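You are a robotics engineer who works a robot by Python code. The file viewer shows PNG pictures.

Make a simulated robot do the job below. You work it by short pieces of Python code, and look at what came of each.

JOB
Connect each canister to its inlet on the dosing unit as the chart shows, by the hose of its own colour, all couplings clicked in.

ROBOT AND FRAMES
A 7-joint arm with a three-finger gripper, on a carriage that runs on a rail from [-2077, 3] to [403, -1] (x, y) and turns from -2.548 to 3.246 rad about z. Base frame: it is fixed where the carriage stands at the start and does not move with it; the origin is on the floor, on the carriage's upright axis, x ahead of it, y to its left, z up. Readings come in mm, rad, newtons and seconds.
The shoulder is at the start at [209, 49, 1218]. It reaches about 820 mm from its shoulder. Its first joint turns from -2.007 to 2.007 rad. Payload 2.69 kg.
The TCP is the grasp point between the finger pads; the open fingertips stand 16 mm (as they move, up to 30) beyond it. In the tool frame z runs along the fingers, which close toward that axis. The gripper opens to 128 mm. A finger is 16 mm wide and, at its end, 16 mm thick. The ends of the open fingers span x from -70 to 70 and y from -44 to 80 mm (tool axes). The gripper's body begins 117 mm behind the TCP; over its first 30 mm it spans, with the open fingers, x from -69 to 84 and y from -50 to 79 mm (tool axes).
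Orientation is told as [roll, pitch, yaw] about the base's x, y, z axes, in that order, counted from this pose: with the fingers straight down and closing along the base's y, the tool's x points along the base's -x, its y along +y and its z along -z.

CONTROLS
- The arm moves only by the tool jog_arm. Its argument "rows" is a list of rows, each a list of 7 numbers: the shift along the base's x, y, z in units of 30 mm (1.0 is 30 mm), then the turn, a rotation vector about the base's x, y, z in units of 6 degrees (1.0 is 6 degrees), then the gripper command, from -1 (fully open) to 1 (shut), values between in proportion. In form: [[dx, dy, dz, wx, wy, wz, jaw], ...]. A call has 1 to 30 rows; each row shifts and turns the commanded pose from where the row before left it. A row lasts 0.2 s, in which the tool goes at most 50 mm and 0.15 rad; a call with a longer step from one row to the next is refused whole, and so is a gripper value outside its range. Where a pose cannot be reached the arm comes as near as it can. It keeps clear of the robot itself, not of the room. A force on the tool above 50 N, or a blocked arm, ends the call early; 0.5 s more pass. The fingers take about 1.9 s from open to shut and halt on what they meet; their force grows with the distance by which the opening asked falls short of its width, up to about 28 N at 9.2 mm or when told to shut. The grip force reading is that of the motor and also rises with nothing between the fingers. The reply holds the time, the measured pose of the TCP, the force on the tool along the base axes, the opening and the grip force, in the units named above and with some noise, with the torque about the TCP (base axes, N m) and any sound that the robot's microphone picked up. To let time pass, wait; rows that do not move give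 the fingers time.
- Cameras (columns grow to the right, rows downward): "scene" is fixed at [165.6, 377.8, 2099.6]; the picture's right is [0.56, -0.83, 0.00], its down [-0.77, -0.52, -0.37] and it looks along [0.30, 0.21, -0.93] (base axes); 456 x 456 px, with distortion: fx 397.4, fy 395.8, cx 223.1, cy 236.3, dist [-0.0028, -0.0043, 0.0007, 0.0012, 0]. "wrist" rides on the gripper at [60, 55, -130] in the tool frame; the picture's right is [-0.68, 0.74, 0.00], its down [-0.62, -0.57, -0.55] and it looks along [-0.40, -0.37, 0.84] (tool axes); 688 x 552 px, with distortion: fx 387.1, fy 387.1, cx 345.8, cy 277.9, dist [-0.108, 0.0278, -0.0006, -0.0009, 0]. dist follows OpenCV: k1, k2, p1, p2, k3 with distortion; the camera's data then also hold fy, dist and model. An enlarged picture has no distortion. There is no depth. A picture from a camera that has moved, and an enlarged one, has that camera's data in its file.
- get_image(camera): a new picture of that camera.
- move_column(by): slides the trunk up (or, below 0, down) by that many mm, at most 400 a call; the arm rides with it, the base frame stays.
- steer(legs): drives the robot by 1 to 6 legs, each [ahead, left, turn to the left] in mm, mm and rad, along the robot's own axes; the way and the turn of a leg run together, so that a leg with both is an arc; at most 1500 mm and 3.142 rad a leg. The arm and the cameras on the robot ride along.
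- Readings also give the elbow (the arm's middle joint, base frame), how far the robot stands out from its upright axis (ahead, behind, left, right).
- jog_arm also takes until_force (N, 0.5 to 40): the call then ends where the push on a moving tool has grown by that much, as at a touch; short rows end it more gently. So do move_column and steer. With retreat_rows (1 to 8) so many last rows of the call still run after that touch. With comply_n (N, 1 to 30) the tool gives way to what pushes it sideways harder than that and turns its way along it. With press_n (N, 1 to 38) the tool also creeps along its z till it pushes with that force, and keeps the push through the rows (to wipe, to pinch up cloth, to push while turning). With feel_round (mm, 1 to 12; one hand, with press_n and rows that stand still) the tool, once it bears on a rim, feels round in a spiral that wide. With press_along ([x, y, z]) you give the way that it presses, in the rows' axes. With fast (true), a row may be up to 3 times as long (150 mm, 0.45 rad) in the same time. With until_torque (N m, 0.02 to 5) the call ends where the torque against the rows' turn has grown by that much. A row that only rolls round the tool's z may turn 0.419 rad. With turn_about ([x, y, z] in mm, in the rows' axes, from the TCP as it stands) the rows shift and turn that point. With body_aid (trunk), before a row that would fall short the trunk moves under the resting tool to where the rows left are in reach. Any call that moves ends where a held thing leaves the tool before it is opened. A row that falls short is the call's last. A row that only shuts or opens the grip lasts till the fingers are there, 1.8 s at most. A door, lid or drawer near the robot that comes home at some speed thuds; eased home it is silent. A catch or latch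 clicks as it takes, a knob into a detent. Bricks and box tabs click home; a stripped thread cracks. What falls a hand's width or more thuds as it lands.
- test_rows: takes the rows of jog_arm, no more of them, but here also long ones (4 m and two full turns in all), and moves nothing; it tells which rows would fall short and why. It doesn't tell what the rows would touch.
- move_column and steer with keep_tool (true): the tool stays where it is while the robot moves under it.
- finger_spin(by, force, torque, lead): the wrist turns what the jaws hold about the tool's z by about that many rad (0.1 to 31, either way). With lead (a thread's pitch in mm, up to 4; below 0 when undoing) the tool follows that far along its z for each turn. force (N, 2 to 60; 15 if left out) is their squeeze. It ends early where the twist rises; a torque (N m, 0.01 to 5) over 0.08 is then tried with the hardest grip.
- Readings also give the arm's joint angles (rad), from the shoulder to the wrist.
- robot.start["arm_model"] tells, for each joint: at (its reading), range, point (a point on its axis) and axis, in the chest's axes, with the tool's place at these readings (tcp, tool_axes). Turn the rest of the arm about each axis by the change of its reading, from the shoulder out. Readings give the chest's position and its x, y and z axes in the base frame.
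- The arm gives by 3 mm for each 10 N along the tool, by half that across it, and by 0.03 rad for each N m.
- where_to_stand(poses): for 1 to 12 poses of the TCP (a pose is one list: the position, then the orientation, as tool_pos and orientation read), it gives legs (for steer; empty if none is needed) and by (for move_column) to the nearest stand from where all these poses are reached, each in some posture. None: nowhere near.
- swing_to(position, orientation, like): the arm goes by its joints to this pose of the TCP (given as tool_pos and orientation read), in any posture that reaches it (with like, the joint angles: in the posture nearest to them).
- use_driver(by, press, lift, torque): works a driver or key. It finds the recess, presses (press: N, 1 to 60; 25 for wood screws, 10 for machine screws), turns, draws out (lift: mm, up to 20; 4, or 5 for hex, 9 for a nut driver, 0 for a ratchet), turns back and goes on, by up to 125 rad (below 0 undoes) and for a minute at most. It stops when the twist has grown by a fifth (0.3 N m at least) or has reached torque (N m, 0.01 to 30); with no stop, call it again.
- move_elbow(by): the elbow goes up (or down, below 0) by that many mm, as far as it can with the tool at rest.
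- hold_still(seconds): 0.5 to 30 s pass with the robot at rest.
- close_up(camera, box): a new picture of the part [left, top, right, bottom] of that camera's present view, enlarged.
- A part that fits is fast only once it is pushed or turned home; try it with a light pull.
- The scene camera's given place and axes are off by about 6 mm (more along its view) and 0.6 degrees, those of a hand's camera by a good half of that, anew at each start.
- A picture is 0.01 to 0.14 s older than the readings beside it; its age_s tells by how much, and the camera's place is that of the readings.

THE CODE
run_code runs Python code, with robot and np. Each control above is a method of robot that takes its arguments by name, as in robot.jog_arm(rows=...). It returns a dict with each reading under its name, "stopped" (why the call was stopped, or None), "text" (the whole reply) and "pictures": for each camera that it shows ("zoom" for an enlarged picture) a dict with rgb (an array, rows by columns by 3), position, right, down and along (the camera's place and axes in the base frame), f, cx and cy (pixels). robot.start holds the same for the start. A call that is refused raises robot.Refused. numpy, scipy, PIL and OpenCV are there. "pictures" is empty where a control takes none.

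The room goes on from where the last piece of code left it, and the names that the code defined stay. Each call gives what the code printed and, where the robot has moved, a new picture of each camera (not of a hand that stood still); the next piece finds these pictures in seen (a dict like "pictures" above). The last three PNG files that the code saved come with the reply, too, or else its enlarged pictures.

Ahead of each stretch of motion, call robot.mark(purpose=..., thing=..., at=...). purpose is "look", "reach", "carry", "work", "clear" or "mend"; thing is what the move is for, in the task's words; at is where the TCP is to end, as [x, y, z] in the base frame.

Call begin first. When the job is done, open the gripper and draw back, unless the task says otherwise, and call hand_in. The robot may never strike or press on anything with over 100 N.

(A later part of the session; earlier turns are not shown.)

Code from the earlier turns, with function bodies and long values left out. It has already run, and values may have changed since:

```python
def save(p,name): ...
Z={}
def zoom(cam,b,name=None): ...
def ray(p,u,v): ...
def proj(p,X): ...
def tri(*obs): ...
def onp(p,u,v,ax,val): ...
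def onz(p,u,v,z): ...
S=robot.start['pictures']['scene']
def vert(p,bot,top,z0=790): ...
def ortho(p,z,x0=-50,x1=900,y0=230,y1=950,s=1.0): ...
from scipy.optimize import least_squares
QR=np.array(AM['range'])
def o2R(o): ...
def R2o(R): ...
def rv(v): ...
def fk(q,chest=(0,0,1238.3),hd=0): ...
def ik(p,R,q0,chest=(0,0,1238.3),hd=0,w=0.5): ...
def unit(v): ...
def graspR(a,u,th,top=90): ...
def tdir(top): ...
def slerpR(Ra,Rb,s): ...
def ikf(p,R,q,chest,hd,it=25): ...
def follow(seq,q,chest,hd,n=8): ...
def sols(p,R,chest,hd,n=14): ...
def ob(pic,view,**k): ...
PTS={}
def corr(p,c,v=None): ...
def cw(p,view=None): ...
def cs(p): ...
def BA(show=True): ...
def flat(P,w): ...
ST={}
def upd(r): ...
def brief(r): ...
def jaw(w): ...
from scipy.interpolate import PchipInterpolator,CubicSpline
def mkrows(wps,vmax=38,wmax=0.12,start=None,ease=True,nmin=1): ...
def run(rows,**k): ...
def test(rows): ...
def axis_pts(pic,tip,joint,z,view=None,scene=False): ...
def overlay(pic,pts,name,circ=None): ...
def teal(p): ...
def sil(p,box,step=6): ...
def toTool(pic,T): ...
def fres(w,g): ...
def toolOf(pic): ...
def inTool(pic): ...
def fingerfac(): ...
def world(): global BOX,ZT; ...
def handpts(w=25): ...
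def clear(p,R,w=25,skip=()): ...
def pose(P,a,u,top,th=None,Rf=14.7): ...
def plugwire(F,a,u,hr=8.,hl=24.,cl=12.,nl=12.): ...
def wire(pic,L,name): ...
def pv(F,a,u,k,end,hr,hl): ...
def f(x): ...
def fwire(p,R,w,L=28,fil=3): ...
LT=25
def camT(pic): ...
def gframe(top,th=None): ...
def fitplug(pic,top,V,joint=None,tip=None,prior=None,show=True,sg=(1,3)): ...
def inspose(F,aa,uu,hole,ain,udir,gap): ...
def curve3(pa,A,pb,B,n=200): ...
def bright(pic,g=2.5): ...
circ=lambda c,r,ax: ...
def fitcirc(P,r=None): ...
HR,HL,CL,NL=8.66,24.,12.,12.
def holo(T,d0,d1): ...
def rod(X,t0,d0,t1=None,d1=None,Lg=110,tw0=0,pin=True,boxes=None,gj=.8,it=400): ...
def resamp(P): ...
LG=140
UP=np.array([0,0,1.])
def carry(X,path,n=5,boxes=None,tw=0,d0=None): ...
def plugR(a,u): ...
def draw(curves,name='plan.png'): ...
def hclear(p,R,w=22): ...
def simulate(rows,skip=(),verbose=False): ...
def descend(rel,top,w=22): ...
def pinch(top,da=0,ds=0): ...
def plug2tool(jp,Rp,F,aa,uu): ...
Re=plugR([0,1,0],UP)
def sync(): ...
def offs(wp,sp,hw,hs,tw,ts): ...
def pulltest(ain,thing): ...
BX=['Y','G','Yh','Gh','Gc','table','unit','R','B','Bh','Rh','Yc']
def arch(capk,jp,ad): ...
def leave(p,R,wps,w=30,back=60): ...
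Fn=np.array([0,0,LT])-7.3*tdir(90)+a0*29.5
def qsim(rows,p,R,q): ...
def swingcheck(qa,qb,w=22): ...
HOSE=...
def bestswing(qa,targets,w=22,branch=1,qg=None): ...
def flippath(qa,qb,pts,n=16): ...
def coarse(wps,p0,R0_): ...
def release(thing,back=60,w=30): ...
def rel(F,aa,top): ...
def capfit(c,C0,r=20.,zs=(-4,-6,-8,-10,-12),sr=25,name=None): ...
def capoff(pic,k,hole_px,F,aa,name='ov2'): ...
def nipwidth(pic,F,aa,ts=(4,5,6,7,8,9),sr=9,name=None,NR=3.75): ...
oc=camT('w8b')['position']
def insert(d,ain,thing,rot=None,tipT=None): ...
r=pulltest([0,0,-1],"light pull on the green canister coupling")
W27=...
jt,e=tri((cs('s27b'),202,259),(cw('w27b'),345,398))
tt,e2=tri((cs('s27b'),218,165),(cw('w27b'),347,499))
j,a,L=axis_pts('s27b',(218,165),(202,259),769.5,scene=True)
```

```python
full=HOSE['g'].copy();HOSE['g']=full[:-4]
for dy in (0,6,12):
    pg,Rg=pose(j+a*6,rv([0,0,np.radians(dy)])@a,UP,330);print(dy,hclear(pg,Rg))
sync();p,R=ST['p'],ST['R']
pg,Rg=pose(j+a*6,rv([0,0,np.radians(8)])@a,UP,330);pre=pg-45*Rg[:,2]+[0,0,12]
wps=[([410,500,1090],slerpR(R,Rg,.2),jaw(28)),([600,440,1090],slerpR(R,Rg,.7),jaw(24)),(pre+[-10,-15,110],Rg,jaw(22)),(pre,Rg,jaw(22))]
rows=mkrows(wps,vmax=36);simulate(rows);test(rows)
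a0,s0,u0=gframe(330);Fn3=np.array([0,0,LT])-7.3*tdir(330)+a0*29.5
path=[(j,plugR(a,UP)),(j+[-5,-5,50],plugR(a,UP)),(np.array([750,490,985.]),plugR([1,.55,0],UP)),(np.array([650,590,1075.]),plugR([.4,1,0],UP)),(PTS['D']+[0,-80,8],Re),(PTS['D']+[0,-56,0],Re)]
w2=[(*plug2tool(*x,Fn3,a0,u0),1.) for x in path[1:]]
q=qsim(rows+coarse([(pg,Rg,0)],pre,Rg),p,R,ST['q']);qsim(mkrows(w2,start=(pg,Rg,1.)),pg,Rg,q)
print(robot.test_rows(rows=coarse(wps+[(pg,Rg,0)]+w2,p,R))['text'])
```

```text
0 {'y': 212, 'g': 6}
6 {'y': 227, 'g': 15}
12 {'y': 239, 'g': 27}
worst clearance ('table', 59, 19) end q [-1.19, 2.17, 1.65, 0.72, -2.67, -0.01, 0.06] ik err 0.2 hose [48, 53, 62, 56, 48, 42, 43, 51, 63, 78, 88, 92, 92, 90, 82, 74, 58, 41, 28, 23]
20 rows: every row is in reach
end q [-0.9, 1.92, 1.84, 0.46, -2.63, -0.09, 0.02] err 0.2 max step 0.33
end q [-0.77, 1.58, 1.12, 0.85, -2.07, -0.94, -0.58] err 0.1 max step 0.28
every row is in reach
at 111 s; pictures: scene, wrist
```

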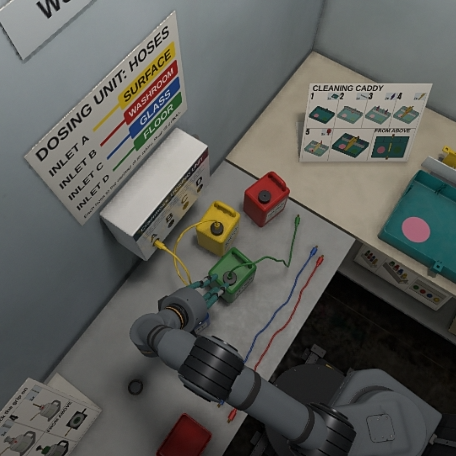

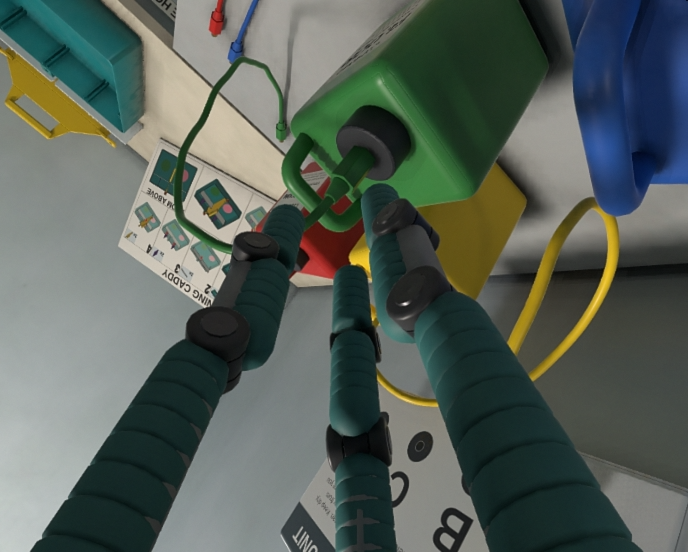

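```python
qa=ST['q'].copy()
for h in (120,200,260):
  pa=pre+[-15,-25,h]
  for q1 in (0.3,.8,1.3):
    qb,e=ikf(pa,Rg,np.array([q1,.75-1.25*q1,1.1,1.9,-2.5,.7,.3]),ST['chest'],ST['hd'],40)
    P=[fk(qa+(qb-qa)*s,ST['chest'],ST['hd'])[:2] for s in np.linspace(0,1,15)]
    print(h,np.round(qb,2).tolist(),round(e,1),'len',round(sum(np.linalg.norm(P[i+1][0]-P[i][0]) for i in range(14))),min(clear(*x,26)[0][1] for x in P),min(min(hclear(*x,26).values()) for x in P),P[7][0])
    qsim(mkrows([(pre,Rg,0),(pg,Rg,0)],start=(pa,Rg,0)),pa,Rg,qb)
```

```text
120 [1.18, -0.81, 0.87, 2.38, -2.86, 1.01, 0.34] 0.0 len 475 50 10 [ 643.3  579.9 1027.5]
end q [1.26, -0.86, 1.48, 1.7, -2.83, 0.93, 0.3] err 0.0 max step 0.13
120 [1.17, -0.81, 0.87, 2.38, -2.86, 1.01, 0.34] 0.1 len 474 50 10 [ 643.3  579.8 1027.5]
end q [1.26, -0.86, 1.48, 1.7, -2.83, 0.93, 0.3] err 0.0 max step 0.13
120 [1.43, -1.15, 0.89, 2.24, -2.66, 0.88, 0.28] 0.3 len 491 46 13 [ 642.3  596.8 1021. ]
end q [1.4, -1.04, 1.49, 1.61, -2.73, 0.85, 0.26] err 0.0 max step 0.13
200 [0.89, -0.36, 0.52, 2.55, -2.86, 0.81, 0.26] 0.1 len 457 51 13 [ 637.6  575.1 1069.8]
end q [1.26, -0.85, 1.48, 1.7, -2.84, 0.93, 0.31] err 0.3 max step 0.16
200 [0.96, -0.48, 0.52, 2.53, -2.8, 0.8, 0.25] 0.1 len 459 51 14 [ 634.8  579.  1067.7]
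end q [1.26, -0.85, 1.48, 1.7, -2.84, 0.93, 0.31] err 0.3 max step 0.16
200 [1.34, -1.04, 0.58, 2.34, -2.46, 0.7, 0.1] 0.4 len 475 51 17 [ 628.7  598.2 1056.2]
end q [1.42, -1.06, 1.49, 1.6, -2.72, 0.85, 0.26] err 0.0 max step 0.14
260 [0.58, 0.15, 0.26, 2.53, -2.86, 0.5, 0.2] 0.1 len 469 51 17 [ 636.7  583.1 1105.6]
end q [1.26, -0.86, 1.48, 1.7, -2.83, 0.93, 0.3] err 0.3 max step 0.26
260 [0.88, -0.35, 0.27, 2.51, -2.54, 0.54, 0.04] 0.0 len 465 51 19 [ 623.3  587.3 1095.2]
end q [1.26, -0.86, 1.48, 1.7, -2.83, 0.93, 0.31] err 0.2 max step 0.16
260 [1.21, -0.86, 0.33, 2.38, -2.2, 0.56, -0.17] 0.2 len 468 51 21 [ 615.5  595.4 1082.5]
end q [1.42, -1.06, 1.49, 1.6, -2.71, 0.84, 0.26] err 0.1 max step 0.15
at 111 s; pictures: none, as the robot has not moved
```

```python
for ps in ([375,500,1075],[390,470,1080]):
  Rs=slerpR(R,Rg,.1);qa,_=ikf(np.array(ps,float),Rs,ST['q'],ST['chest'],ST['hd'])
  for h in (150,220):
    pa=pre+[-15,-25,h]
    qb,e=ikf(pa,Rg,np.array([1.3,-.95,.8,2.2,-2.5,.7,.2]),ST['chest'],ST['hd'],40)
    P=[fk(qa+(qb-qa)*s,ST['chest'],ST['hd'])[:2] for s in np.linspace(0,1,15)]
    print(ps,h,np.round(qb,2).tolist(),round(e,1),'len',round(sum(np.linalg.norm(P[i+1][0]-P[i][0]) for i in range(14))),min(clear(*x,26)[0][1] for x in P),[min(hclear(*x,26).values()) for x in P],P[7][0])
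```

```text
[375, 500, 1075] 150 [1.39, -1.1, 0.77, 2.29, -2.62, 0.83, 0.23] 0.1 len 476 84 [74, 48, 19, 25, 36, 44, 54, 61, 50, 45, 42, 46, 59, 79, 100] [ 622.7  576.  1055.9]
[375, 500, 1075] 220 [1.29, -0.97, 0.49, 2.37, -2.4, 0.66, 0.03] 0.0 len 454 102 [74, 52, 27, 28, 42, 57, 66, 79, 86, 84, 86, 93, 106, 125, 141] [ 609.   572.9 1083.6]
[390, 470, 1080] 150 [1.39, -1.1, 0.77, 2.29, -2.62, 0.83, 0.23] 0.1 len 454 85 [75, 45, 19, 13, 26, 36, 47, 56, 48, 44, 43, 48, 62, 81, 100] [ 622.   559.7 1054.5]
[390, 470, 1080] 220 [1.29, -0.97, 0.49, 2.37, -2.4, 0.66, 0.03] 0.0 len 431 102 [75, 49, 27, 18, 33, 48, 59, 71, 84, 83, 87, 95, 108, 126, 141] [ 608.1  555.9 1081.4]
at 111 s; pictures: none, as the robot has not moved
```

```python
robot.mark(purpose="reach",thing="green hose, free coupling",at=[float(x) for x in pg])
run(mkrows([([378,515,1092],slerpR(R,Rg,.1),jaw(22))],vmax=30))
pa=pre+[-15,-25,180]
qb,e=ikf(pa,Rg,np.array([1.35,-1.05,.65,2.3,-2.5,.75,.15]),ST['chest'],ST['hd'],40)
P=[fk(ST['q']+(qb-ST['q'])*s,ST['chest'],ST['hd'])[:2] for s in np.linspace(0,1,15)];hc=min(min(hclear(*x,22).values()) for x in P);print(hc)
if hc>20:
    brief(robot.swing_to(position=[float(x) for x in pa],orientation=[float(x) for x in R2o(Rg)],like=[float(x) for x in qb]))
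    sync();run(mkrows([(pre+[-4,-6,50],Rg,jaw(22)),(pre,Rg,jaw(22))],vmax=32))
    zoom('wrist',[265,110,425,270],'w28');zoom('scene',[272,195,327,250],'s28')
    wire(cw('w28'),plugwire(j+a*36,a,UP,HR,HL,CL,NL),'ov');save(Z['w28'],'w28.png');save(Z['s28'],'s28.png')
```

```text
t 112.2 p [377.1, 515.6, 1090.8] o [-0.829, 0.1, 1.624] F [-0.7, 0.0, -0.3] T [0.0, 0.0, 0.03] w 21.8 ff 0.1 q [-0.84, 0.68, 0.6, 1.93, -1.35, 1.23, 0.39] cz 1236.3 STOP None ["joints allow a turn about the tool's z of: [3.316, -3.491]"]
40
t 116.3 p [734.7, 436.3, 1016.8] o [-0.448, 0.648, 2.992] F [-0.1, -0.1, -0.9] T [-0.04, 0.0, -0.03] w 21.8 ff 0.0 q [1.35, -1.04, 0.65, 2.34, -2.54, 0.76, 0.16] cz 1236.0 STOP None []
t 118.3 p [748.2, 460.5, 837.4] o [-0.448, 0.65, 2.997] F [-0.5, 0.2, -0.2] T [0.01, -0.03, -0.01] w 21.8 ff 0.0 q [1.49, -1.21, 1.32, 1.83, -2.69, 0.9, 0.29] cz 1233.3 STOP None ["joints allow a turn about the tool's z of: [2.967, -3.316]"]
at 118 s; pictures: scene, wrist, ov.png, w28.png, s28.png
```

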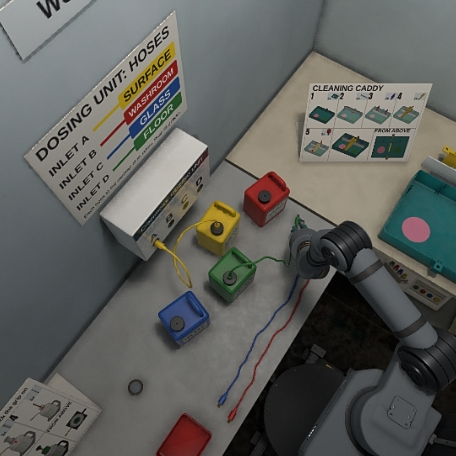

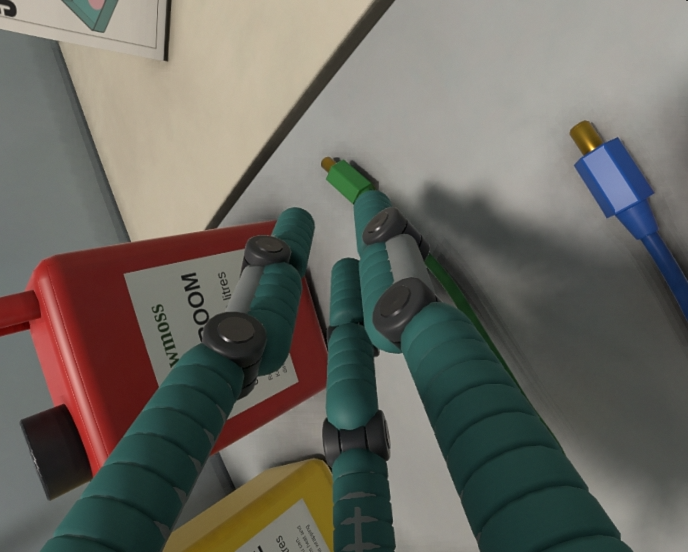

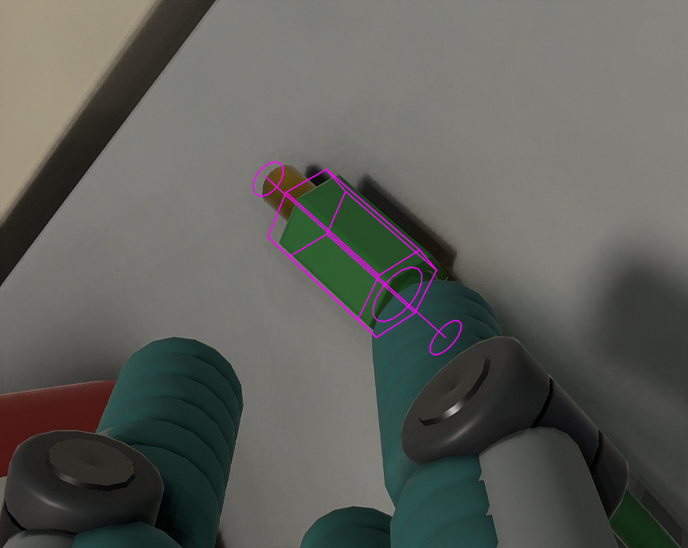

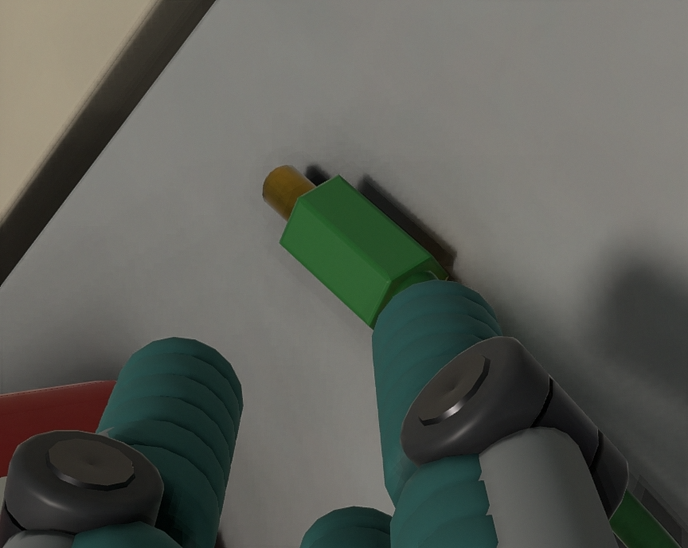

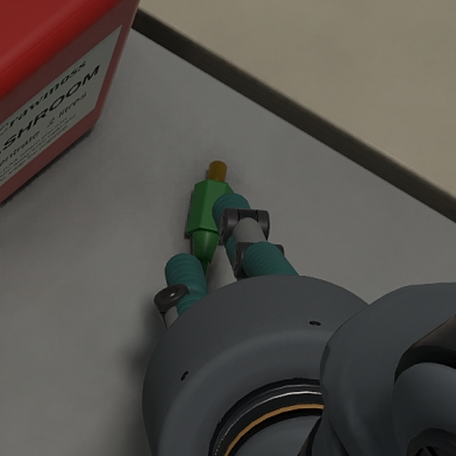

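```python
F,aa,uu=fitplug('w28',330,[(3,0,(339,175)),(2,0,(298,196)),(1,0,(279,243)),(3,1,(434,257)),(2,1,(390,281)),(1,1,(371,328)),(4,1,(449,277))],tip=(279,184),show=False)
rl=rel(F,aa,330)
descend(rl-[.6,0,0],330)
zoom('wrist',[265,140,425,300],'w29');save(bright(Z['w29']),'w29.png')
```

```text
cone pt rel. pinch (a,s,u) [ 27.5  -1.  -42.8] tip [ 68.6  -6.6 -43.8] yaw,pitch [-7.8 -1.4] roll -0.5 res 1.2
t 120.0 p [773.5, 472.4, 800.2] o [-0.449, 0.646, 2.999] F [-0.5, -0.4, 0.4] T [0.02, 0.0, -0.02] w 21.8 ff 0.1 q [1.51, -1.18, 1.45, 1.6, -2.65, 0.81, 0.23] cz 1232.1 STOP None ["joints allow a turn about the tool's z of: [2.793, -3.316]"]
t 122.4 p [772.2, 474.2, 793.1] o [-0.449, 0.646, 2.999] F [0.5, 0.1, 1.2] T [0.05, 0.01, 0.0] w 21.8 ff 0.1 q [1.51, -1.17, 1.48, 1.58, -2.66, 0.82, 0.23] cz 1232.2 STOP stopped in row 9: the force on the tool changed by as much as was asked; the commanded pose now lies on the row's line, as far along as the tool got ["joints allow a turn about the tool's z of: [2.793, -3.316]", "stopped in row 9: the force on the tool changed by as much as was asked; the commanded pose now lies on the row's line, as far along as the tool got"]
at 122 s; pictures: scene, wrist, w29.png
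```

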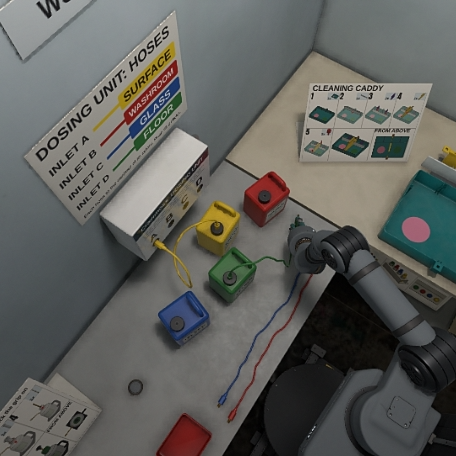

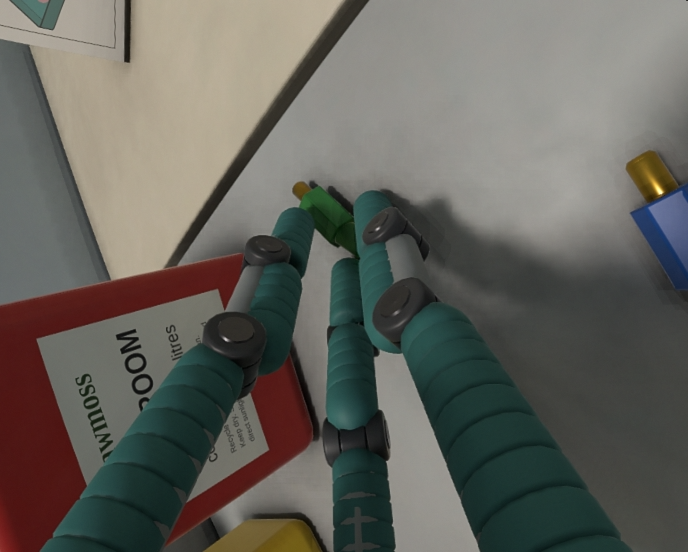

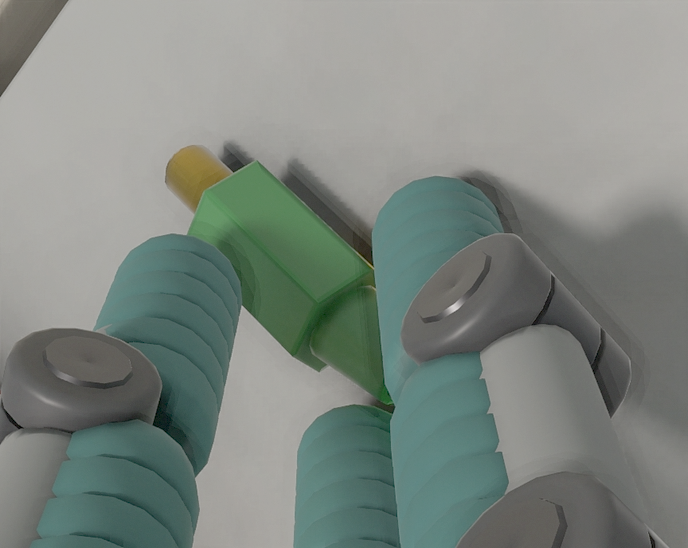

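```python
F,aa,uu=fitplug('w29',330,[(3,0,(257,160)),(2,0,(204,190)),(3,1,(372,268)),(2,1,(317,302)),(1,1,(293,355)),(0,1,(320,373))],tip=(186,170),show=False)
rl=rel(F,aa,330)
pinch(330,float(np.clip(rl[0]-.8,-2,2)),float(np.clip(rl[1]+.3,-2,2)))
zoom('wrist',[265,150,385,270],'w30');save(bright(Z['w30']),'w30.png')
XG,_=rod(resamp(full)[0],UP,None,a,Lg=LG,it=1500,boxes=BX);jG,aG=j.copy(),a.copy()
path=[(j,plugR(a,UP)),(j+[-3,-5,50],plugR(a,UP)),(np.array([750,485,985.]),plugR([1,.55,0],UP)),(np.array([660,580,1070.]),plugR([.45,1,0],UP)),(PTS['D']+[4,-95,8],Re),(PTS['D']+[0,-56,0],Re)]
o=carry(XG,path,3,boxes=BX);print([round(np.degrees(x[1])) for x in o])
draw([(XG,'black'),(HOSE['y'],'gold')]+[(x[0],c) for x,c in zip(o,['gray','pink','red','blue','green'])])
```

```text
cone pt rel. pinch (a,s,u) [ 1.4 -0.1 -0.1] tip [42.6 -5.1 -1.3] yaw,pitch [-6.9 -1.7] roll -0.7 res 1.4
t 124.0 p [771.7, 473.4, 791.0] o [-0.452, 0.65, 2.996] F [-0.8, 1.0, 2.7] T [0.0, -0.05, -0.05] w 13.7 ff 23.9 q [1.5, -1.17, 1.49, 1.57, -2.66, 0.82, 0.23] cz 1232.2 STOP None ["joints allow a turn about the tool's z of: [2.793, -3.316]"]
[-14, -18, 6, 10, 16]
at 124 s; pictures: scene, wrist, w30.png, plan.png
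```

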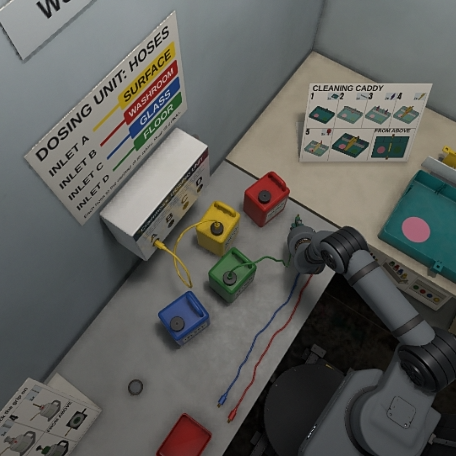

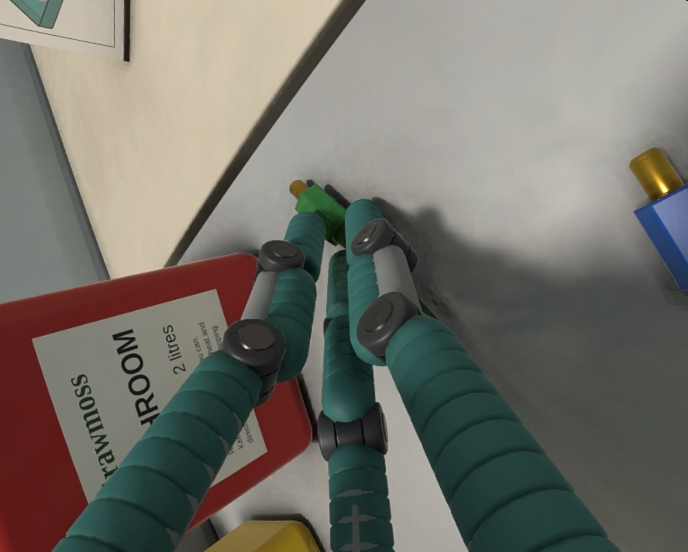

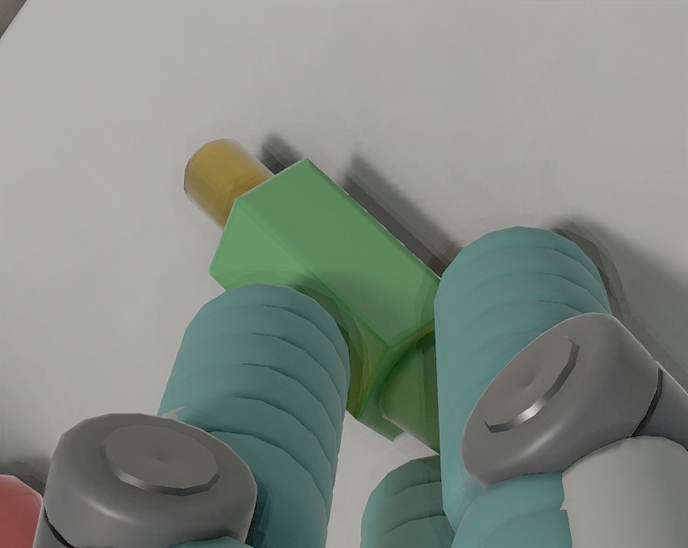

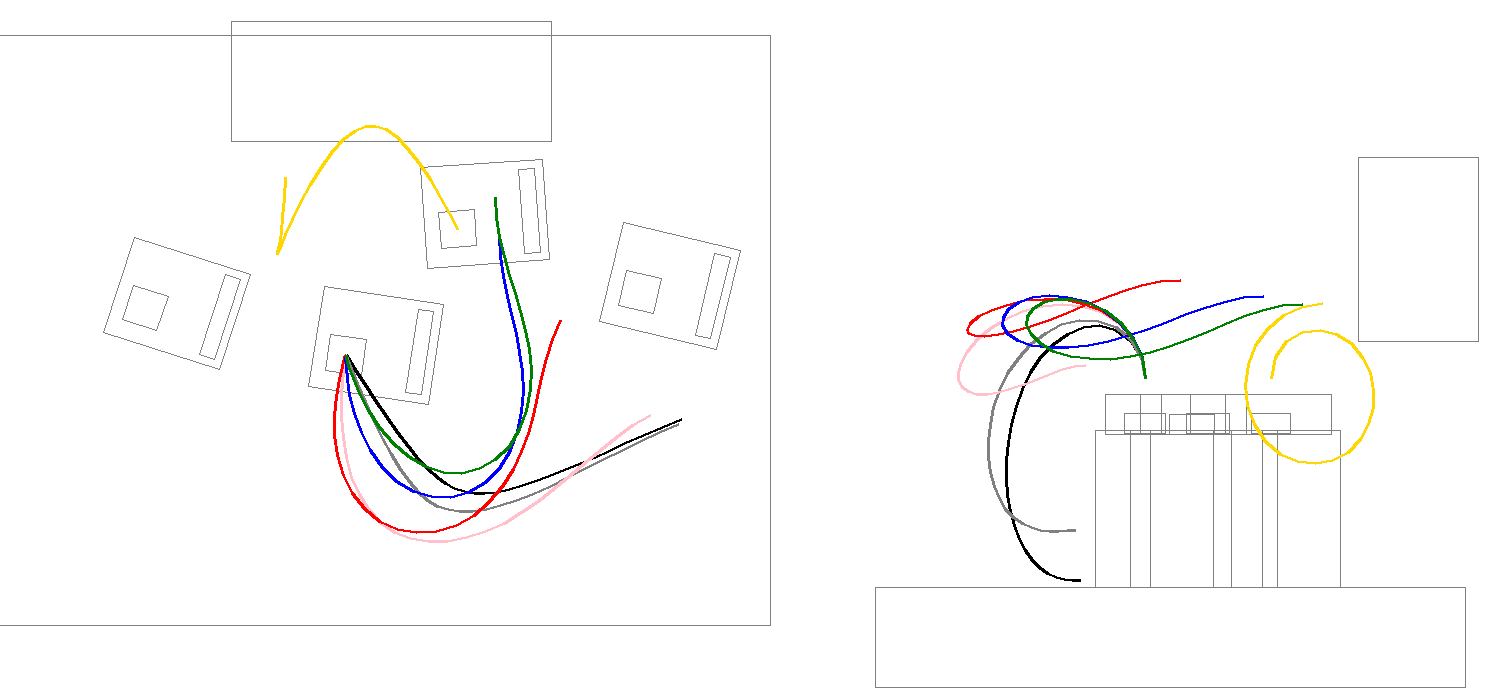

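```python
F,aa,uu=fitplug('w30',330,[(3,0,(307,158)),(2,0,(235,200)),(1,0,(208,272)),(2,1,(391,347)),(1,1,(357,419)),(0,1,(393,442))],tip=(214,174),prior=True,show=False)
F=oc+(F-oc)*1.006
del HOSE['g']
sync()
path[-1]=(PTS['D']+[0,-58,0],Re)
wps=[(*plug2tool(*x,F,aa,uu),1.) for x in path[1:]];wps[0]=(ST['p']+[-3,-5,50],ST['R'],1.)
rows=mkrows(wps,vmax=32,wmax=.1);simulate(rows);t=test(rows)
```

```text
cone pt rel. pinch (a,s,u) [ 2.5 -0.5  0.5] tip [43.7 -5.4 -0.1] yaw,pitch [-6.7 -0.8] roll -1.0 res 2.4
worst clearance ('table', 26, 0) end q [1.61, -1.36, 0.99, 1.13, -2.21, -0.47, -0.45] ik err 0.5 hose [232, 231, 228, 226, 226, 229, 230, 230, 229, 219, 205, 187, 169, 151, 133, 113, 91, 70, 52, 43, 40]
21 rows: every row is in reach
at 124 s; pictures: scene, wrist
```

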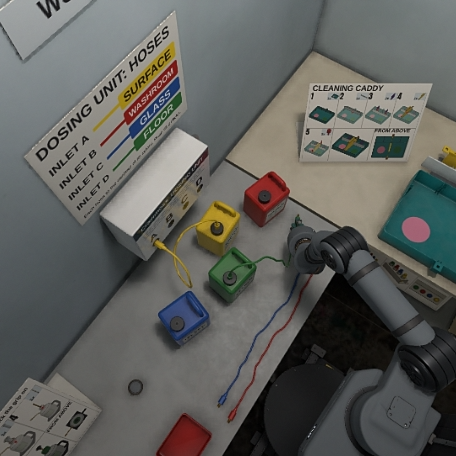

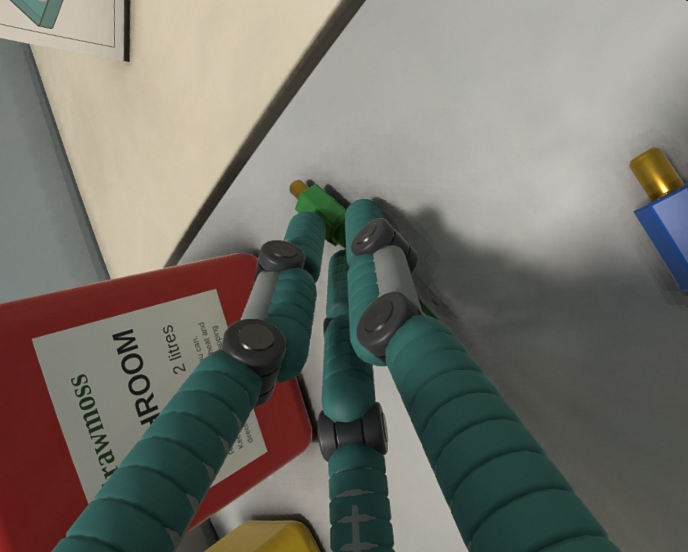

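```python
robot.mark(purpose="carry",thing="green hose, free coupling to inlet D",at=[float(x) for x in wps[-1][0]])
run(rows)
def szoom(X,half,name):
    u,v=proj(cs(S),X);return zoom('scene',[round(u-half),round(v-half),round(u+half),round(v+half)],name)
zoom('wrist',[245,140,345,220],'w31');szoom(PTS['D']+[0,-15,0],20,'s31');save(bright(Z['w31']),'w31.png');save(bright(Z['s31']),'s31.png')
```

```text
t 128.7 p [596.2, 692.6, 1069.0] o [-0.443, 0.658, -2.127] F [-0.6, 0.4, -0.3] T [0.0, 0.02, 0.03] w 13.2 ff 23.1 q [1.54, -1.29, 0.96, 1.21, -2.13, -0.44, -0.56] cz 1235.9 STOP None ["joints allow a turn about the tool's z of: [4.538, -3.142]"]
at 129 s; pictures: scene, wrist, w31.png, s31.png
```

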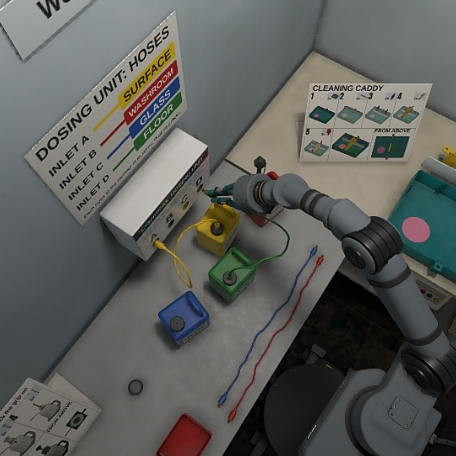

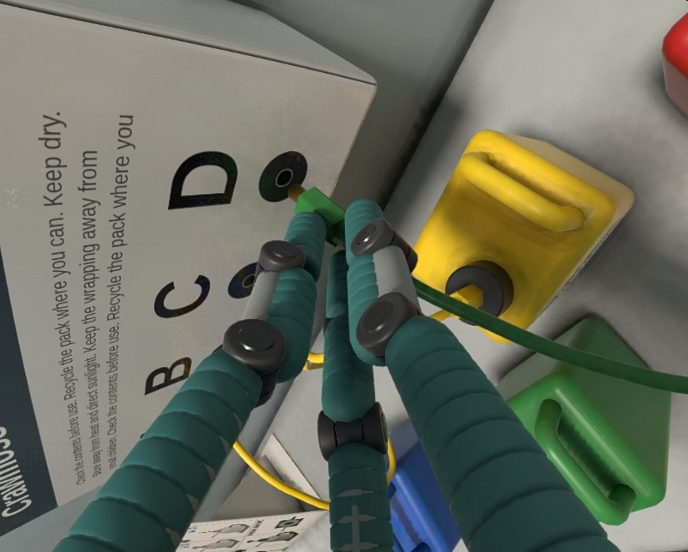

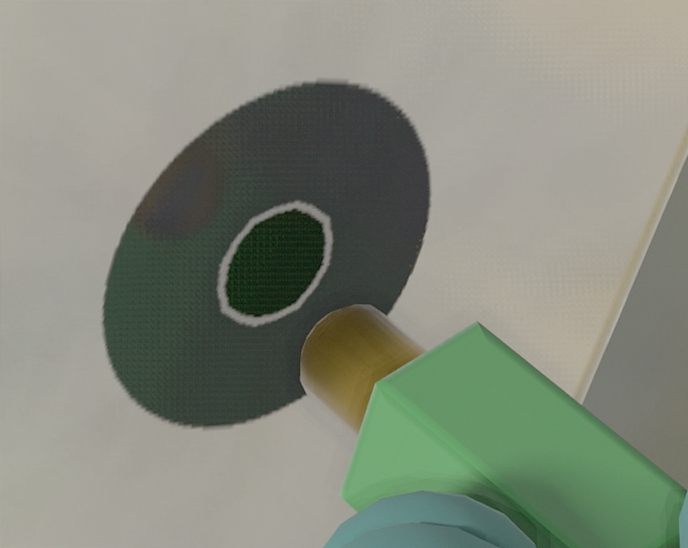

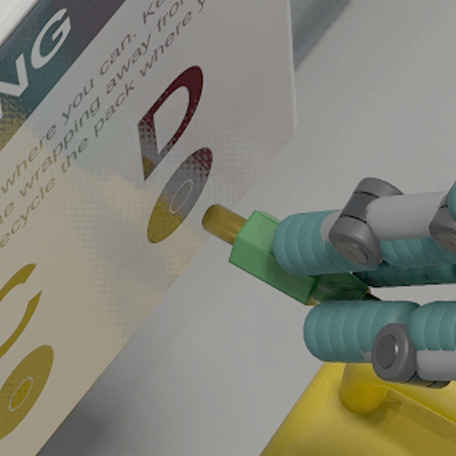

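```python
d=offs('w31','s31',(275.5,263.5),(180.5,195.5),(342,351),(211,216.5))
F,aa,uu=fitplug('w31',330,[(3,0,(478,320)),(2,0,(376,383)),(1,0,(340,495))],tip=(342,351),prior=True)
p,R=toolOf(Z['w31']);print('model tip',p+R@(F+aa*NL),(R@aa).round(3).tolist())
wire(bright(cs('s31')),plugwire(p+R@F,R@aa,R@uu,HR,HL,CL,NL)+[circ(PTS['D'],5,1)],'ov2')
```

```text
hole [ 595.2  758.7 1046.3] [0.2 0.2] tip [ 594.4  748.2 1047.5] [0.4 0.4] hole-tip [ 0.8 10.5 -1.2]
cone pt rel. pinch (a,s,u) [ 2.6 -1.2  1.4] tip [44.  -2.9 -0.4] yaw,pitch [-2.3 -2.5] roll -1.1 res 1.3
model tip [ 594.3  749.1 1047.2] [-0.072, 0.997, -0.035]
at 129 s; pictures: ov.png, ov2.png
```

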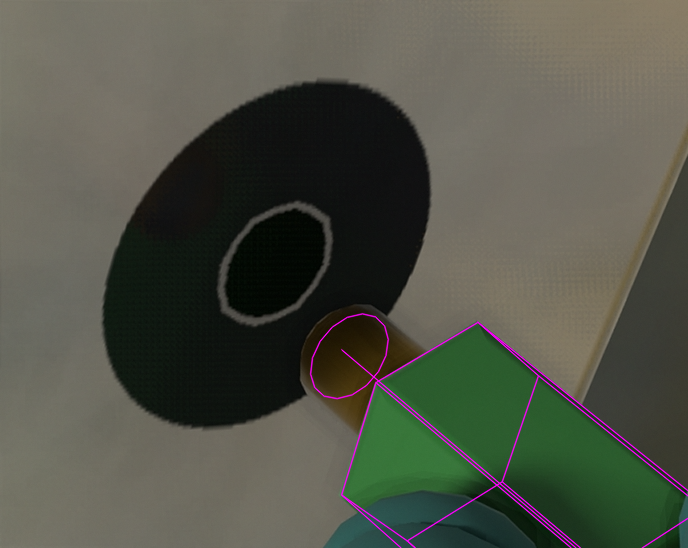

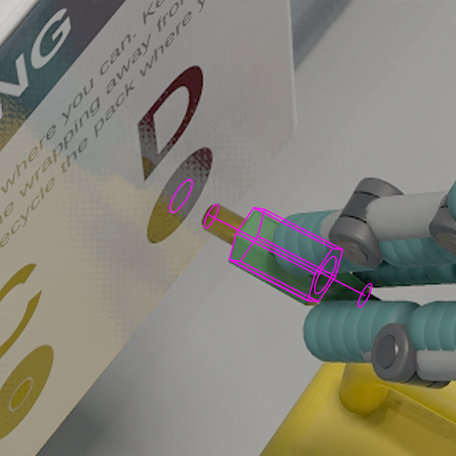

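```python
def edgedir(pa,a1,a2,pb,b1,b2):
    n1=np.cross(ray(pa,*a1)[1],ray(pa,*a2)[1]);n2=np.cross(ray(pb,*b1)[1],ray(pb,*b2)[1]);return unit(np.cross(n1,n2))
ax=edgedir(cw('w31'),(480,321),(686,490),cs('s31'),(230,261),(306,304));ax*=np.sign(ax[1]);print(ax.round(3).tolist())
rot=np.cross(ax,[0,1,0]);rot=rot*(np.linalg.norm(rot)>.02)*.8;print(np.degrees(rot))
if np.linalg.norm(rot)<.1:
    r=insert(np.array([.8,10.2,-1.1]),[0,1,0],"push green hose coupling into inlet D",rot,F+aa*NL)
    zoom('wrist',[245,140,345,220],'w32');save(bright(Z['w32']),'w32.png')
```

```text
[-0.046, 0.999, -0.006]
[ 0.3  0.  -2.1]
t 130.9 p [596.0, 708.3, 1067.7] o [-0.44, 0.666, -2.165] F [0.2, -1.4, -0.7] T [-0.06, 0.0, -0.02] w 13.2 ff 22.8 q [1.47, -1.23, 0.96, 1.22, -2.17, -0.38, -0.52] cz 1235.9 STOP stopped in row 9: the force on the tool changed by as much as was asked; the commanded pose now lies on the row's line, as far along as the tool got ["joints allow a turn about the tool's z of: [4.363, -3.316]", "stopped in row 9: the force on the tool changed by as much as was asked; the commanded pose now lies on the row's line, as far along as the tool got"]
depth 4.8
t 132.8 p [594.8, 712.8, 1068.2] o [-0.434, 0.656, -2.161] F [0.1, -11.1, 1.4] T [-0.24, -0.01, 0.02] w 13.2 ff 22.7 q [1.4, -1.16, 0.96, 1.22, -2.2, -0.39, -0.48] cz 1236.0 STOP None ["joints allow a turn about the tool's z of: [4.363, -3.316]", 'heard: snap']
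depth 10.4
at 133 s; pictures: scene, wrist, w32.png
```

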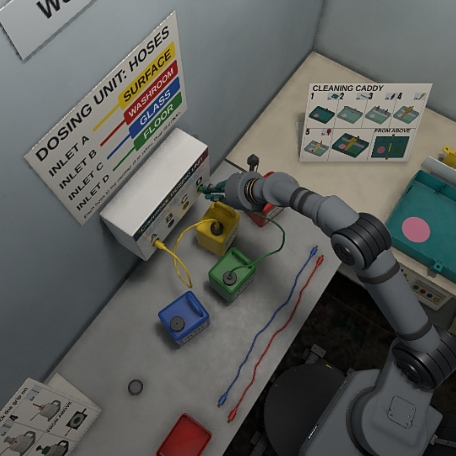

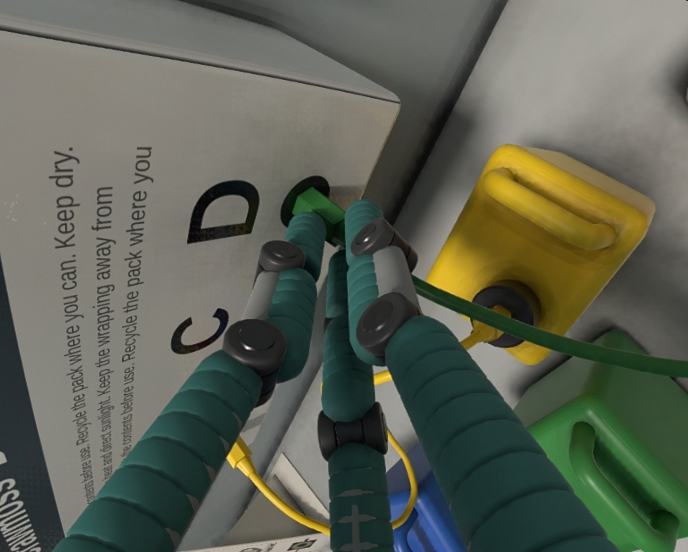

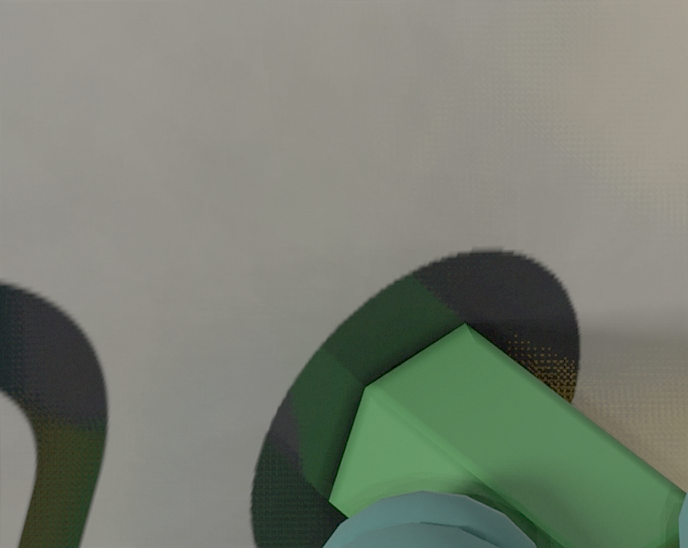

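```python
def pulltest(ain,thing):
    ain=np.array(ain,float);f0=-np.array(ST['r']['force'])@ain;dist=(max(f0,0)+3.5)*.47;n=4
    robot.mark(purpose="work",thing=thing,at=[float(x) for x in ST['p']])
    r=run([[*(-ain*dist/n/30),0,0,0,1]]*n+[[0,0,0,0,0,0,1]]*2)
    f=np.array(r['mean force'])@ain
    if f<1.5: r=run([[*(-ain*(3.5-f)*.5/2/30),0,0,0,1]]*2+[[0,0,0,0,0,0,1]]*2);f=np.array(r['mean force'])@ain
    return f
f=pulltest([0,1,0],"light pull on the inlet D coupling");print(f)
if f>1.2:
    release("inlet D coupling")
    W33=robot.get_image(camera='wrist')['pictures']['wrist'];zoom('scene',[140,160,320,340],'s33')
```

```text
t 134.1 p [594.6, 712.6, 1067.9] o [-0.441, 0.664, -2.166] F [-0.2, -0.6, -0.5] T [-0.05, 0.0, -0.04] w 13.2 ff 22.5 q [1.43, -1.2, 0.96, 1.22, -2.18, -0.38, -0.51] cz 1234.8 STOP None ['mean force: [0.24, -0.16, -0.44]', "joints allow a turn about the tool's z of: [4.363, -3.316]"]
t 135.0 p [594.6, 712.4, 1067.8] o [-0.442, 0.669, -2.167] F [0.9, 4.5, -0.4] T [0.03, 0.01, -0.03] w 13.2 ff 23.1 q [1.45, -1.22, 0.96, 1.21, -2.17, -0.38, -0.52] cz 1235.7 STOP None ['mean force: [0.36, 4.2, -0.05]', "joints allow a turn about the tool's z of: [4.363, -3.316]"]
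4.2
t 137.5 p [596.9, 668.2, 1110.6] o [-0.442, 0.669, -2.167] F [-0.7, 0.0, 0.0] T [-0.03, 0.0, 0.02] w 30.2 ff 0.0 q [1.55, -1.3, 0.8, 1.37, -2.16, -0.4, -0.52] cz 1235.9 STOP None ["joints allow a turn about the tool's z of: [4.363, -2.269]"]
at 137 s; pictures: scene, wrist, s33.png
```

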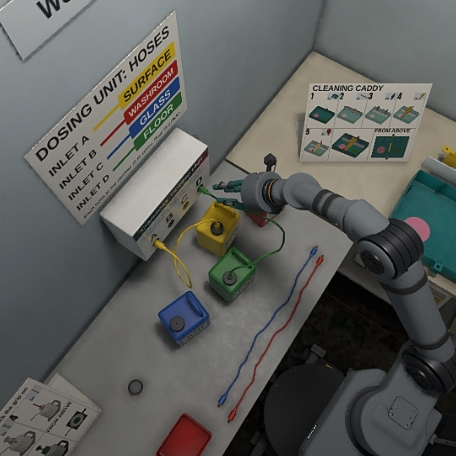

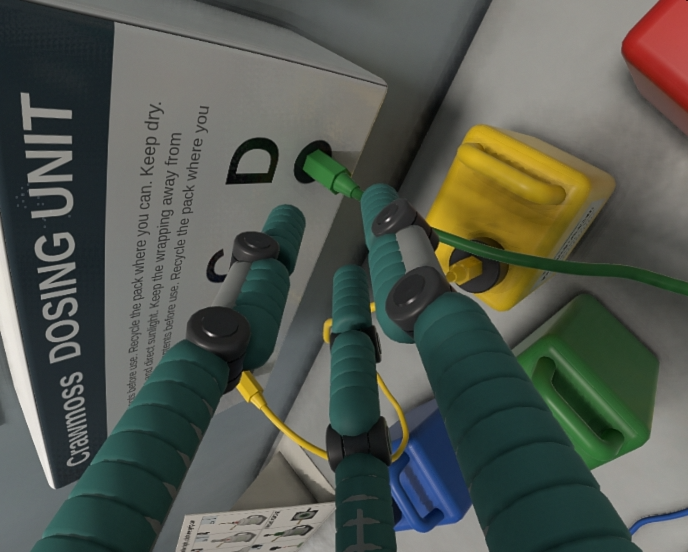

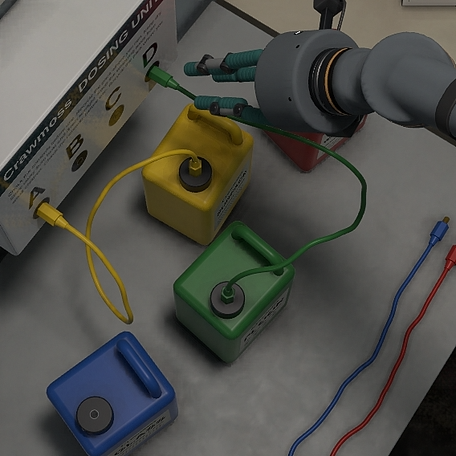

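```python
path[-1]=(PTS['D']+[0,-36,0],Re)
HOSE['g']=carry(XG,path,3,boxes=BX)[-1][0]
wire(cs('s33'),[list(HOSE['g']),list(HOSE['y'])],'ov')
jb,ab,L=axis_pts('w2_L2',(315,86),(213,253),769.2,'w2');print(jb,ab.round(3).tolist(),L,axis_pts('endsL',(319,264),(359,191),769.2,scene=True))
sync();p,R=ST['p'],ST['R']
pg,Rg=pose(jb+ab*6.5,ab,UP,90);pre=pg-50*Rg[:,2]+[0,0,8];pa=pre+[5,0,60]
qa=ST['q'].copy()
for g in ([.5,-.3,1.1,2.3,1.5,.9,-2.2],[-.3,.9,1.1,2.2,.9,.8,-2.0]):
    qb,e=ikf(pa,Rg,np.array(g),ST['chest'],ST['hd']);print(np.round(qb,2).tolist(),e)
    fp=flippath(qa,qb,[p,[450,540,1135],[290,410,1040],pa],12)
    wps=[(x[0],x[1],jaw(30-8*(i+1)/12)) for i,x in enumerate(fp[:-1])]+[(pa,Rg,jaw(22)),(pre,Rg,jaw(22))]
    rows=mkrows(wps,vmax=40,wmax=.135);simulate(rows);print(len(rows))
    print([np.round(x[1][:,2],2).tolist() for x in fp])
```

```text
[172.6 367.9 769.2] [-1.0, -0.021, 0.0] 46.67748833279184 (array([172.9, 368.8, 769.2]), array([-1. , -0.1,  0. ]), np.float64(47.961409085053866))
[0.46, -0.41, 1.18, 2.54, 1.73, 1.0, -2.64] 0.06744389001933981
worst clearance ('table', 59, 27) end q [-0.48, 1.16, 1.34, 2.18, -1.75, -0.65, 1.2] ik err 47.7 hose [42, 55, 82, 107, 81, 62, 59, 73, 86, 98, 113, 124, 131, 135, 138, 137, 132, 127, 120, 111, 104, 95, 85, 82, 84, 77, 69, 67]
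28
[[-0.04, 0.71, -0.7], [-0.02, 0.7, -0.71], [0.0, 0.67, -0.74], [0.01, 0.62, -0.78], [-0.02, 0.55, -0.84], [-0.07, 0.42, -0.9], [-0.15, 0.26, -0.95], [-0.26, 0.08, -0.96], [-0.42, -0.06, -0.9], [-0.6, -0.12, -0.79], [-0.71, -0.08, -0.7], [-0.69, -0.01, -0.72]]
[-0.42, 1.11, 1.12, 2.36, 1.0, 0.66, -2.21] 0.12421498213105438
worst clearance ('table', 59, 29) end q [-0.63, 1.34, 1.33, 2.1, -1.91, -0.68, 1.39] ik err 107.6 hose [42, 56, 84, 105, 81, 62, 59, 73, 94, 115, 136, 150, 158, 162, 165, 166, 167, 165, 162, 160, 154, 144, 135, 122, 110, 99, 89, 77, 69, 67]
30
[[-0.06, 0.7, -0.72], [-0.05, 0.68, -0.73], [-0.03, 0.65, -0.76], [-0.01, 0.62, -0.79], [-0.01, 0.57, -0.82], [-0.05, 0.49, -0.87], [-0.08, 0.37, -0.93], [-0.09, 0.2, -0.97], [-0.11, 0.01, -0.99], [-0.27, -0.11, -0.95], [-0.5, -0.15, -0.85], [-0.69, -0.02, -0.72]]
at 137 s; pictures: ov.png
```

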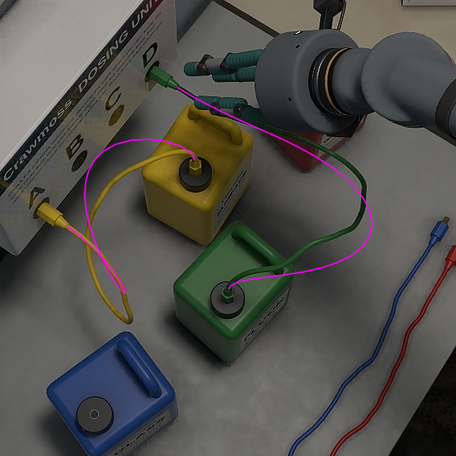

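```python
def swings(qa,targets,guesses,w=26,show=True):
    res=[]
    for pa,Ra in targets:
        for g in guesses:
            qb,e=ikf(np.array(pa,float),Ra,np.array(g,float),ST['chest'],ST['hd'],40)
            if e>1: continue
            P=[fk(qa+(qb-qa)*s,ST['chest'],ST['hd'])[:2] for s in np.linspace(0,1,17)]
            L=sum(np.linalg.norm(P[i+1][0]-P[i][0]) for i in range(16));c=min(clear(*x,w)[0][1] for x in P);h=min(min(hclear(*x,w).values()) for x in P[1:])
            res.append((L,c,h,np.array(pa,float),Ra,qb))
            if show: print(len(res)-1,'len',round(L),'clear',c,'hose',h,np.array(pa),np.round(qb,2).tolist(),'mid',P[5][0],P[10][0])
    return res
res=swings(qa,[(pre+[5,0,h],Rg) for h in (120,200,280)],[[.7,-.6,.7,2.4,1.2,1.1,-2],[.2,.2,.7,2.5,1,.9,-2],[-.4,1.1,.7,2.3,.6,.9,-1.8]])
```

```text
0 len 700 clear -15 hose -11 [217.9 368.8 956.3] [0.75, -0.88, 0.89, 2.57, 1.66, 0.97, -2.25] mid [578.3 617.4 990.4] [437.8 387.9 902.5]
1 len 767 clear 12 hose -17 [217.9 368.8 956.3] [-0.26, 0.88, 0.89, 2.57, 1.01, 0.7, -2.17] mid [667.2 637.  995.3] [543.8 442.8 895.5]
2 len 787 clear 16 hose -16 [217.9 368.8 956.3] [-0.52, 1.23, 0.87, 2.42, 0.7, 0.77, -1.94] mid [ 686.2  654.5 1010.2] [569.  467.7 905.6]
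3 len 615 clear 20 hose -2 [ 217.9  368.8 1036.3] [0.86, -1.04, 0.52, 2.57, 1.37, 0.89, -1.72] mid [ 572.   641.4 1056.2] [460.3 452.5 968.8]
4 len 790 clear 43 hose -9 [ 217.9  368.8 1036.3] [-0.44, 1.13, 0.53, 2.53, 0.48, 0.97, -1.74] mid [ 700.8  651.9 1058.1] [593.2 463.1 972.8]
5 len 593 clear 51 hose -6 [ 217.9  368.8 1116.3] [0.74, -0.87, 0.15, 2.56, 0.93, 0.98, -1.24] mid [ 589.3  659.  1121.1] [ 495.2  499.4 1048.9]
6 len 839 clear 47 hose -2 [ 217.9  368.8 1116.3] [-0.35, 1.0, 0.18, 2.52, 0.24, 1.31, -1.57] mid [ 726.4  651.1 1120.5] [ 626.7  455.5 1051.8]
at 137 s; pictures: none, as the robot has not moved
```

```python
def flippath2(qa,Rend,pts,qguess,n=14,iters=5,warp=lambda s:s):
    P=np.array(pts,float);t=np.r_[0,np.cumsum(np.linalg.norm(np.diff(P,axis=0),axis=1))];f=PchipInterpolator(t/t[-1],P);ss=np.linspace(0,1,n+1)
    qb,_=ikf(P[-1],Rend,np.array(qguess,float),ST['chest'],ST['hd']);ref=np.array([qa+(qb-qa)*s for s in ss])
    for it in range(iters):
        out=[];new=[qa];q=qa.copy()
        for i,s in enumerate(ss[1:],1):
            wq=qa[4:]+(qb[4:]-qa[4:])*warp(s)
            sol=least_squares(lambda x:np.r_[fk(np.r_[x,wq],ST['chest'],ST['hd'])[0]-f(s),3*(x-ref[i,:4])],np.clip(ref[i,:4],QR[:4,0]+1e-3,QR[:4,1]-1e-3),bounds=(QR[:4,0],QR[:4,1]))
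            RR=fk(np.r_[sol.x,wq],ST['chest'],ST['hd'])[1] if i<n else Rend;out.append((f(s),RR,np.r_[sol.x,wq]))
            prev=out[-2] if i>1 else (P[0],fk(qa,ST['chest'],ST['hd'])[1],qa)
            q=np.r_[q[:4],prev[2][4:]] if np.abs(q[4:]-prev[2][4:]).max()>.35 else q
            for u_ in (.5,1): q,_=ikf(prev[0]+(f(s)-prev[0])*u_,slerpR(prev[1],RR,u_),q,ST['chest'],ST['hd'])
            new.append(q)
        ref=.4*ref+.6*np.array(new)
        if new[-1][5]*qb[5]>0: qb=new[-1].copy()
    return out
a0,s0,u0=gframe(90)
pc,Rc=inspose(Fn,a0,u0,PTS['capB'],[0,0,-1],[-1,.1,0],10)
w2=[(pg+[0,0,50],Rg,1.),([170,385,960],slerpR(Rg,Rc,.5),1.),([190,470,1030],slerpR(Rg,Rc,.9),1.),(pc+[0,-5,14],Rc,1.),(pc,Rc,1.)]
CAND=[]
for wp in (lambda s:s,lambda s:s**1.5,lambda s:s**.7):
    fp=flippath2(qa,Rg,[p,[450,540,1135],[290,410,1040],pa],[0,.5,1.1,2.4,1.2,.8,-2.2],warp=wp)
    wps=[(x[0],x[1],jaw(30-8*(i+1)/14)) for i,x in enumerate(fp[:-1])]+[(pa,Rg,jaw(22)),(pre,Rg,jaw(22))]
    rows=mkrows(wps,vmax=40,wmax=.135);simulate(rows);print(len(rows));CAND.append((wps,rows))
    print(robot.test_rows(rows=coarse(wps+[(pg,Rg,0)]+w2,p,R))['text'])
```

```text
worst clearance ('table', 59, 26) end q [-0.55, 1.25, 1.33, 2.14, -1.83, -0.66, 1.29] ik err 58.6 hose [41, 51, 72, 99, 94, 75, 61, 60, 74, 81, 95, 112, 126, 136, 143, 150, 146, 142, 136, 128, 121, 108, 95, 88, 77, 69, 67]
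27
would fall short: row 18 (row 18: joint 4 at its end (1 is at the shoulder); short by 9.0 mm and 0.052 rad; another posture of the arm reaches the last pose; with body_aid the robot looks for a place from which the rows are in reach)
worst clearance ('table', 59, 28) end q [-0.61, 1.32, 1.33, 2.11, -1.9, -0.68, 1.37] ik err 138.0 hose [42, 57, 84, 102, 83, 63, 60, 73, 94, 111, 128, 139, 150, 154, 159, 162, 161, 156, 151, 143, 134, 125, 112, 98, 91, 86, 77, 69, 67]
29
would fall short: row 18 (row 18: joint 4 at its end (1 is at the shoulder); short by 9.0 mm and 0.052 rad; another posture of the arm reaches the last pose; with body_aid the robot looks for a place from which the rows are in reach)
worst clearance ('table', 59, 27) end q [-0.39, 1.05, 1.35, 2.23, -1.64, -0.64, 1.1] ik err 0.5 hose [39, 41, 46, 54, 68, 88, 104, 90, 75, 61, 62, 68, 70, 82, 100, 115, 127, 138, 136, 131, 128, 121, 113, 100, 89, 76, 69, 67]
28
would fall short: row 18, 19, 20, 21 (row 18: joint 4 at its end (1 is at the shoulder); short by 15.0 mm and 0.105 rad; another posture of the arm reaches the last pose; with body_aid the robot looks for a place from which the rows are in reach)
at 137 s; pictures: scene, wrist
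```

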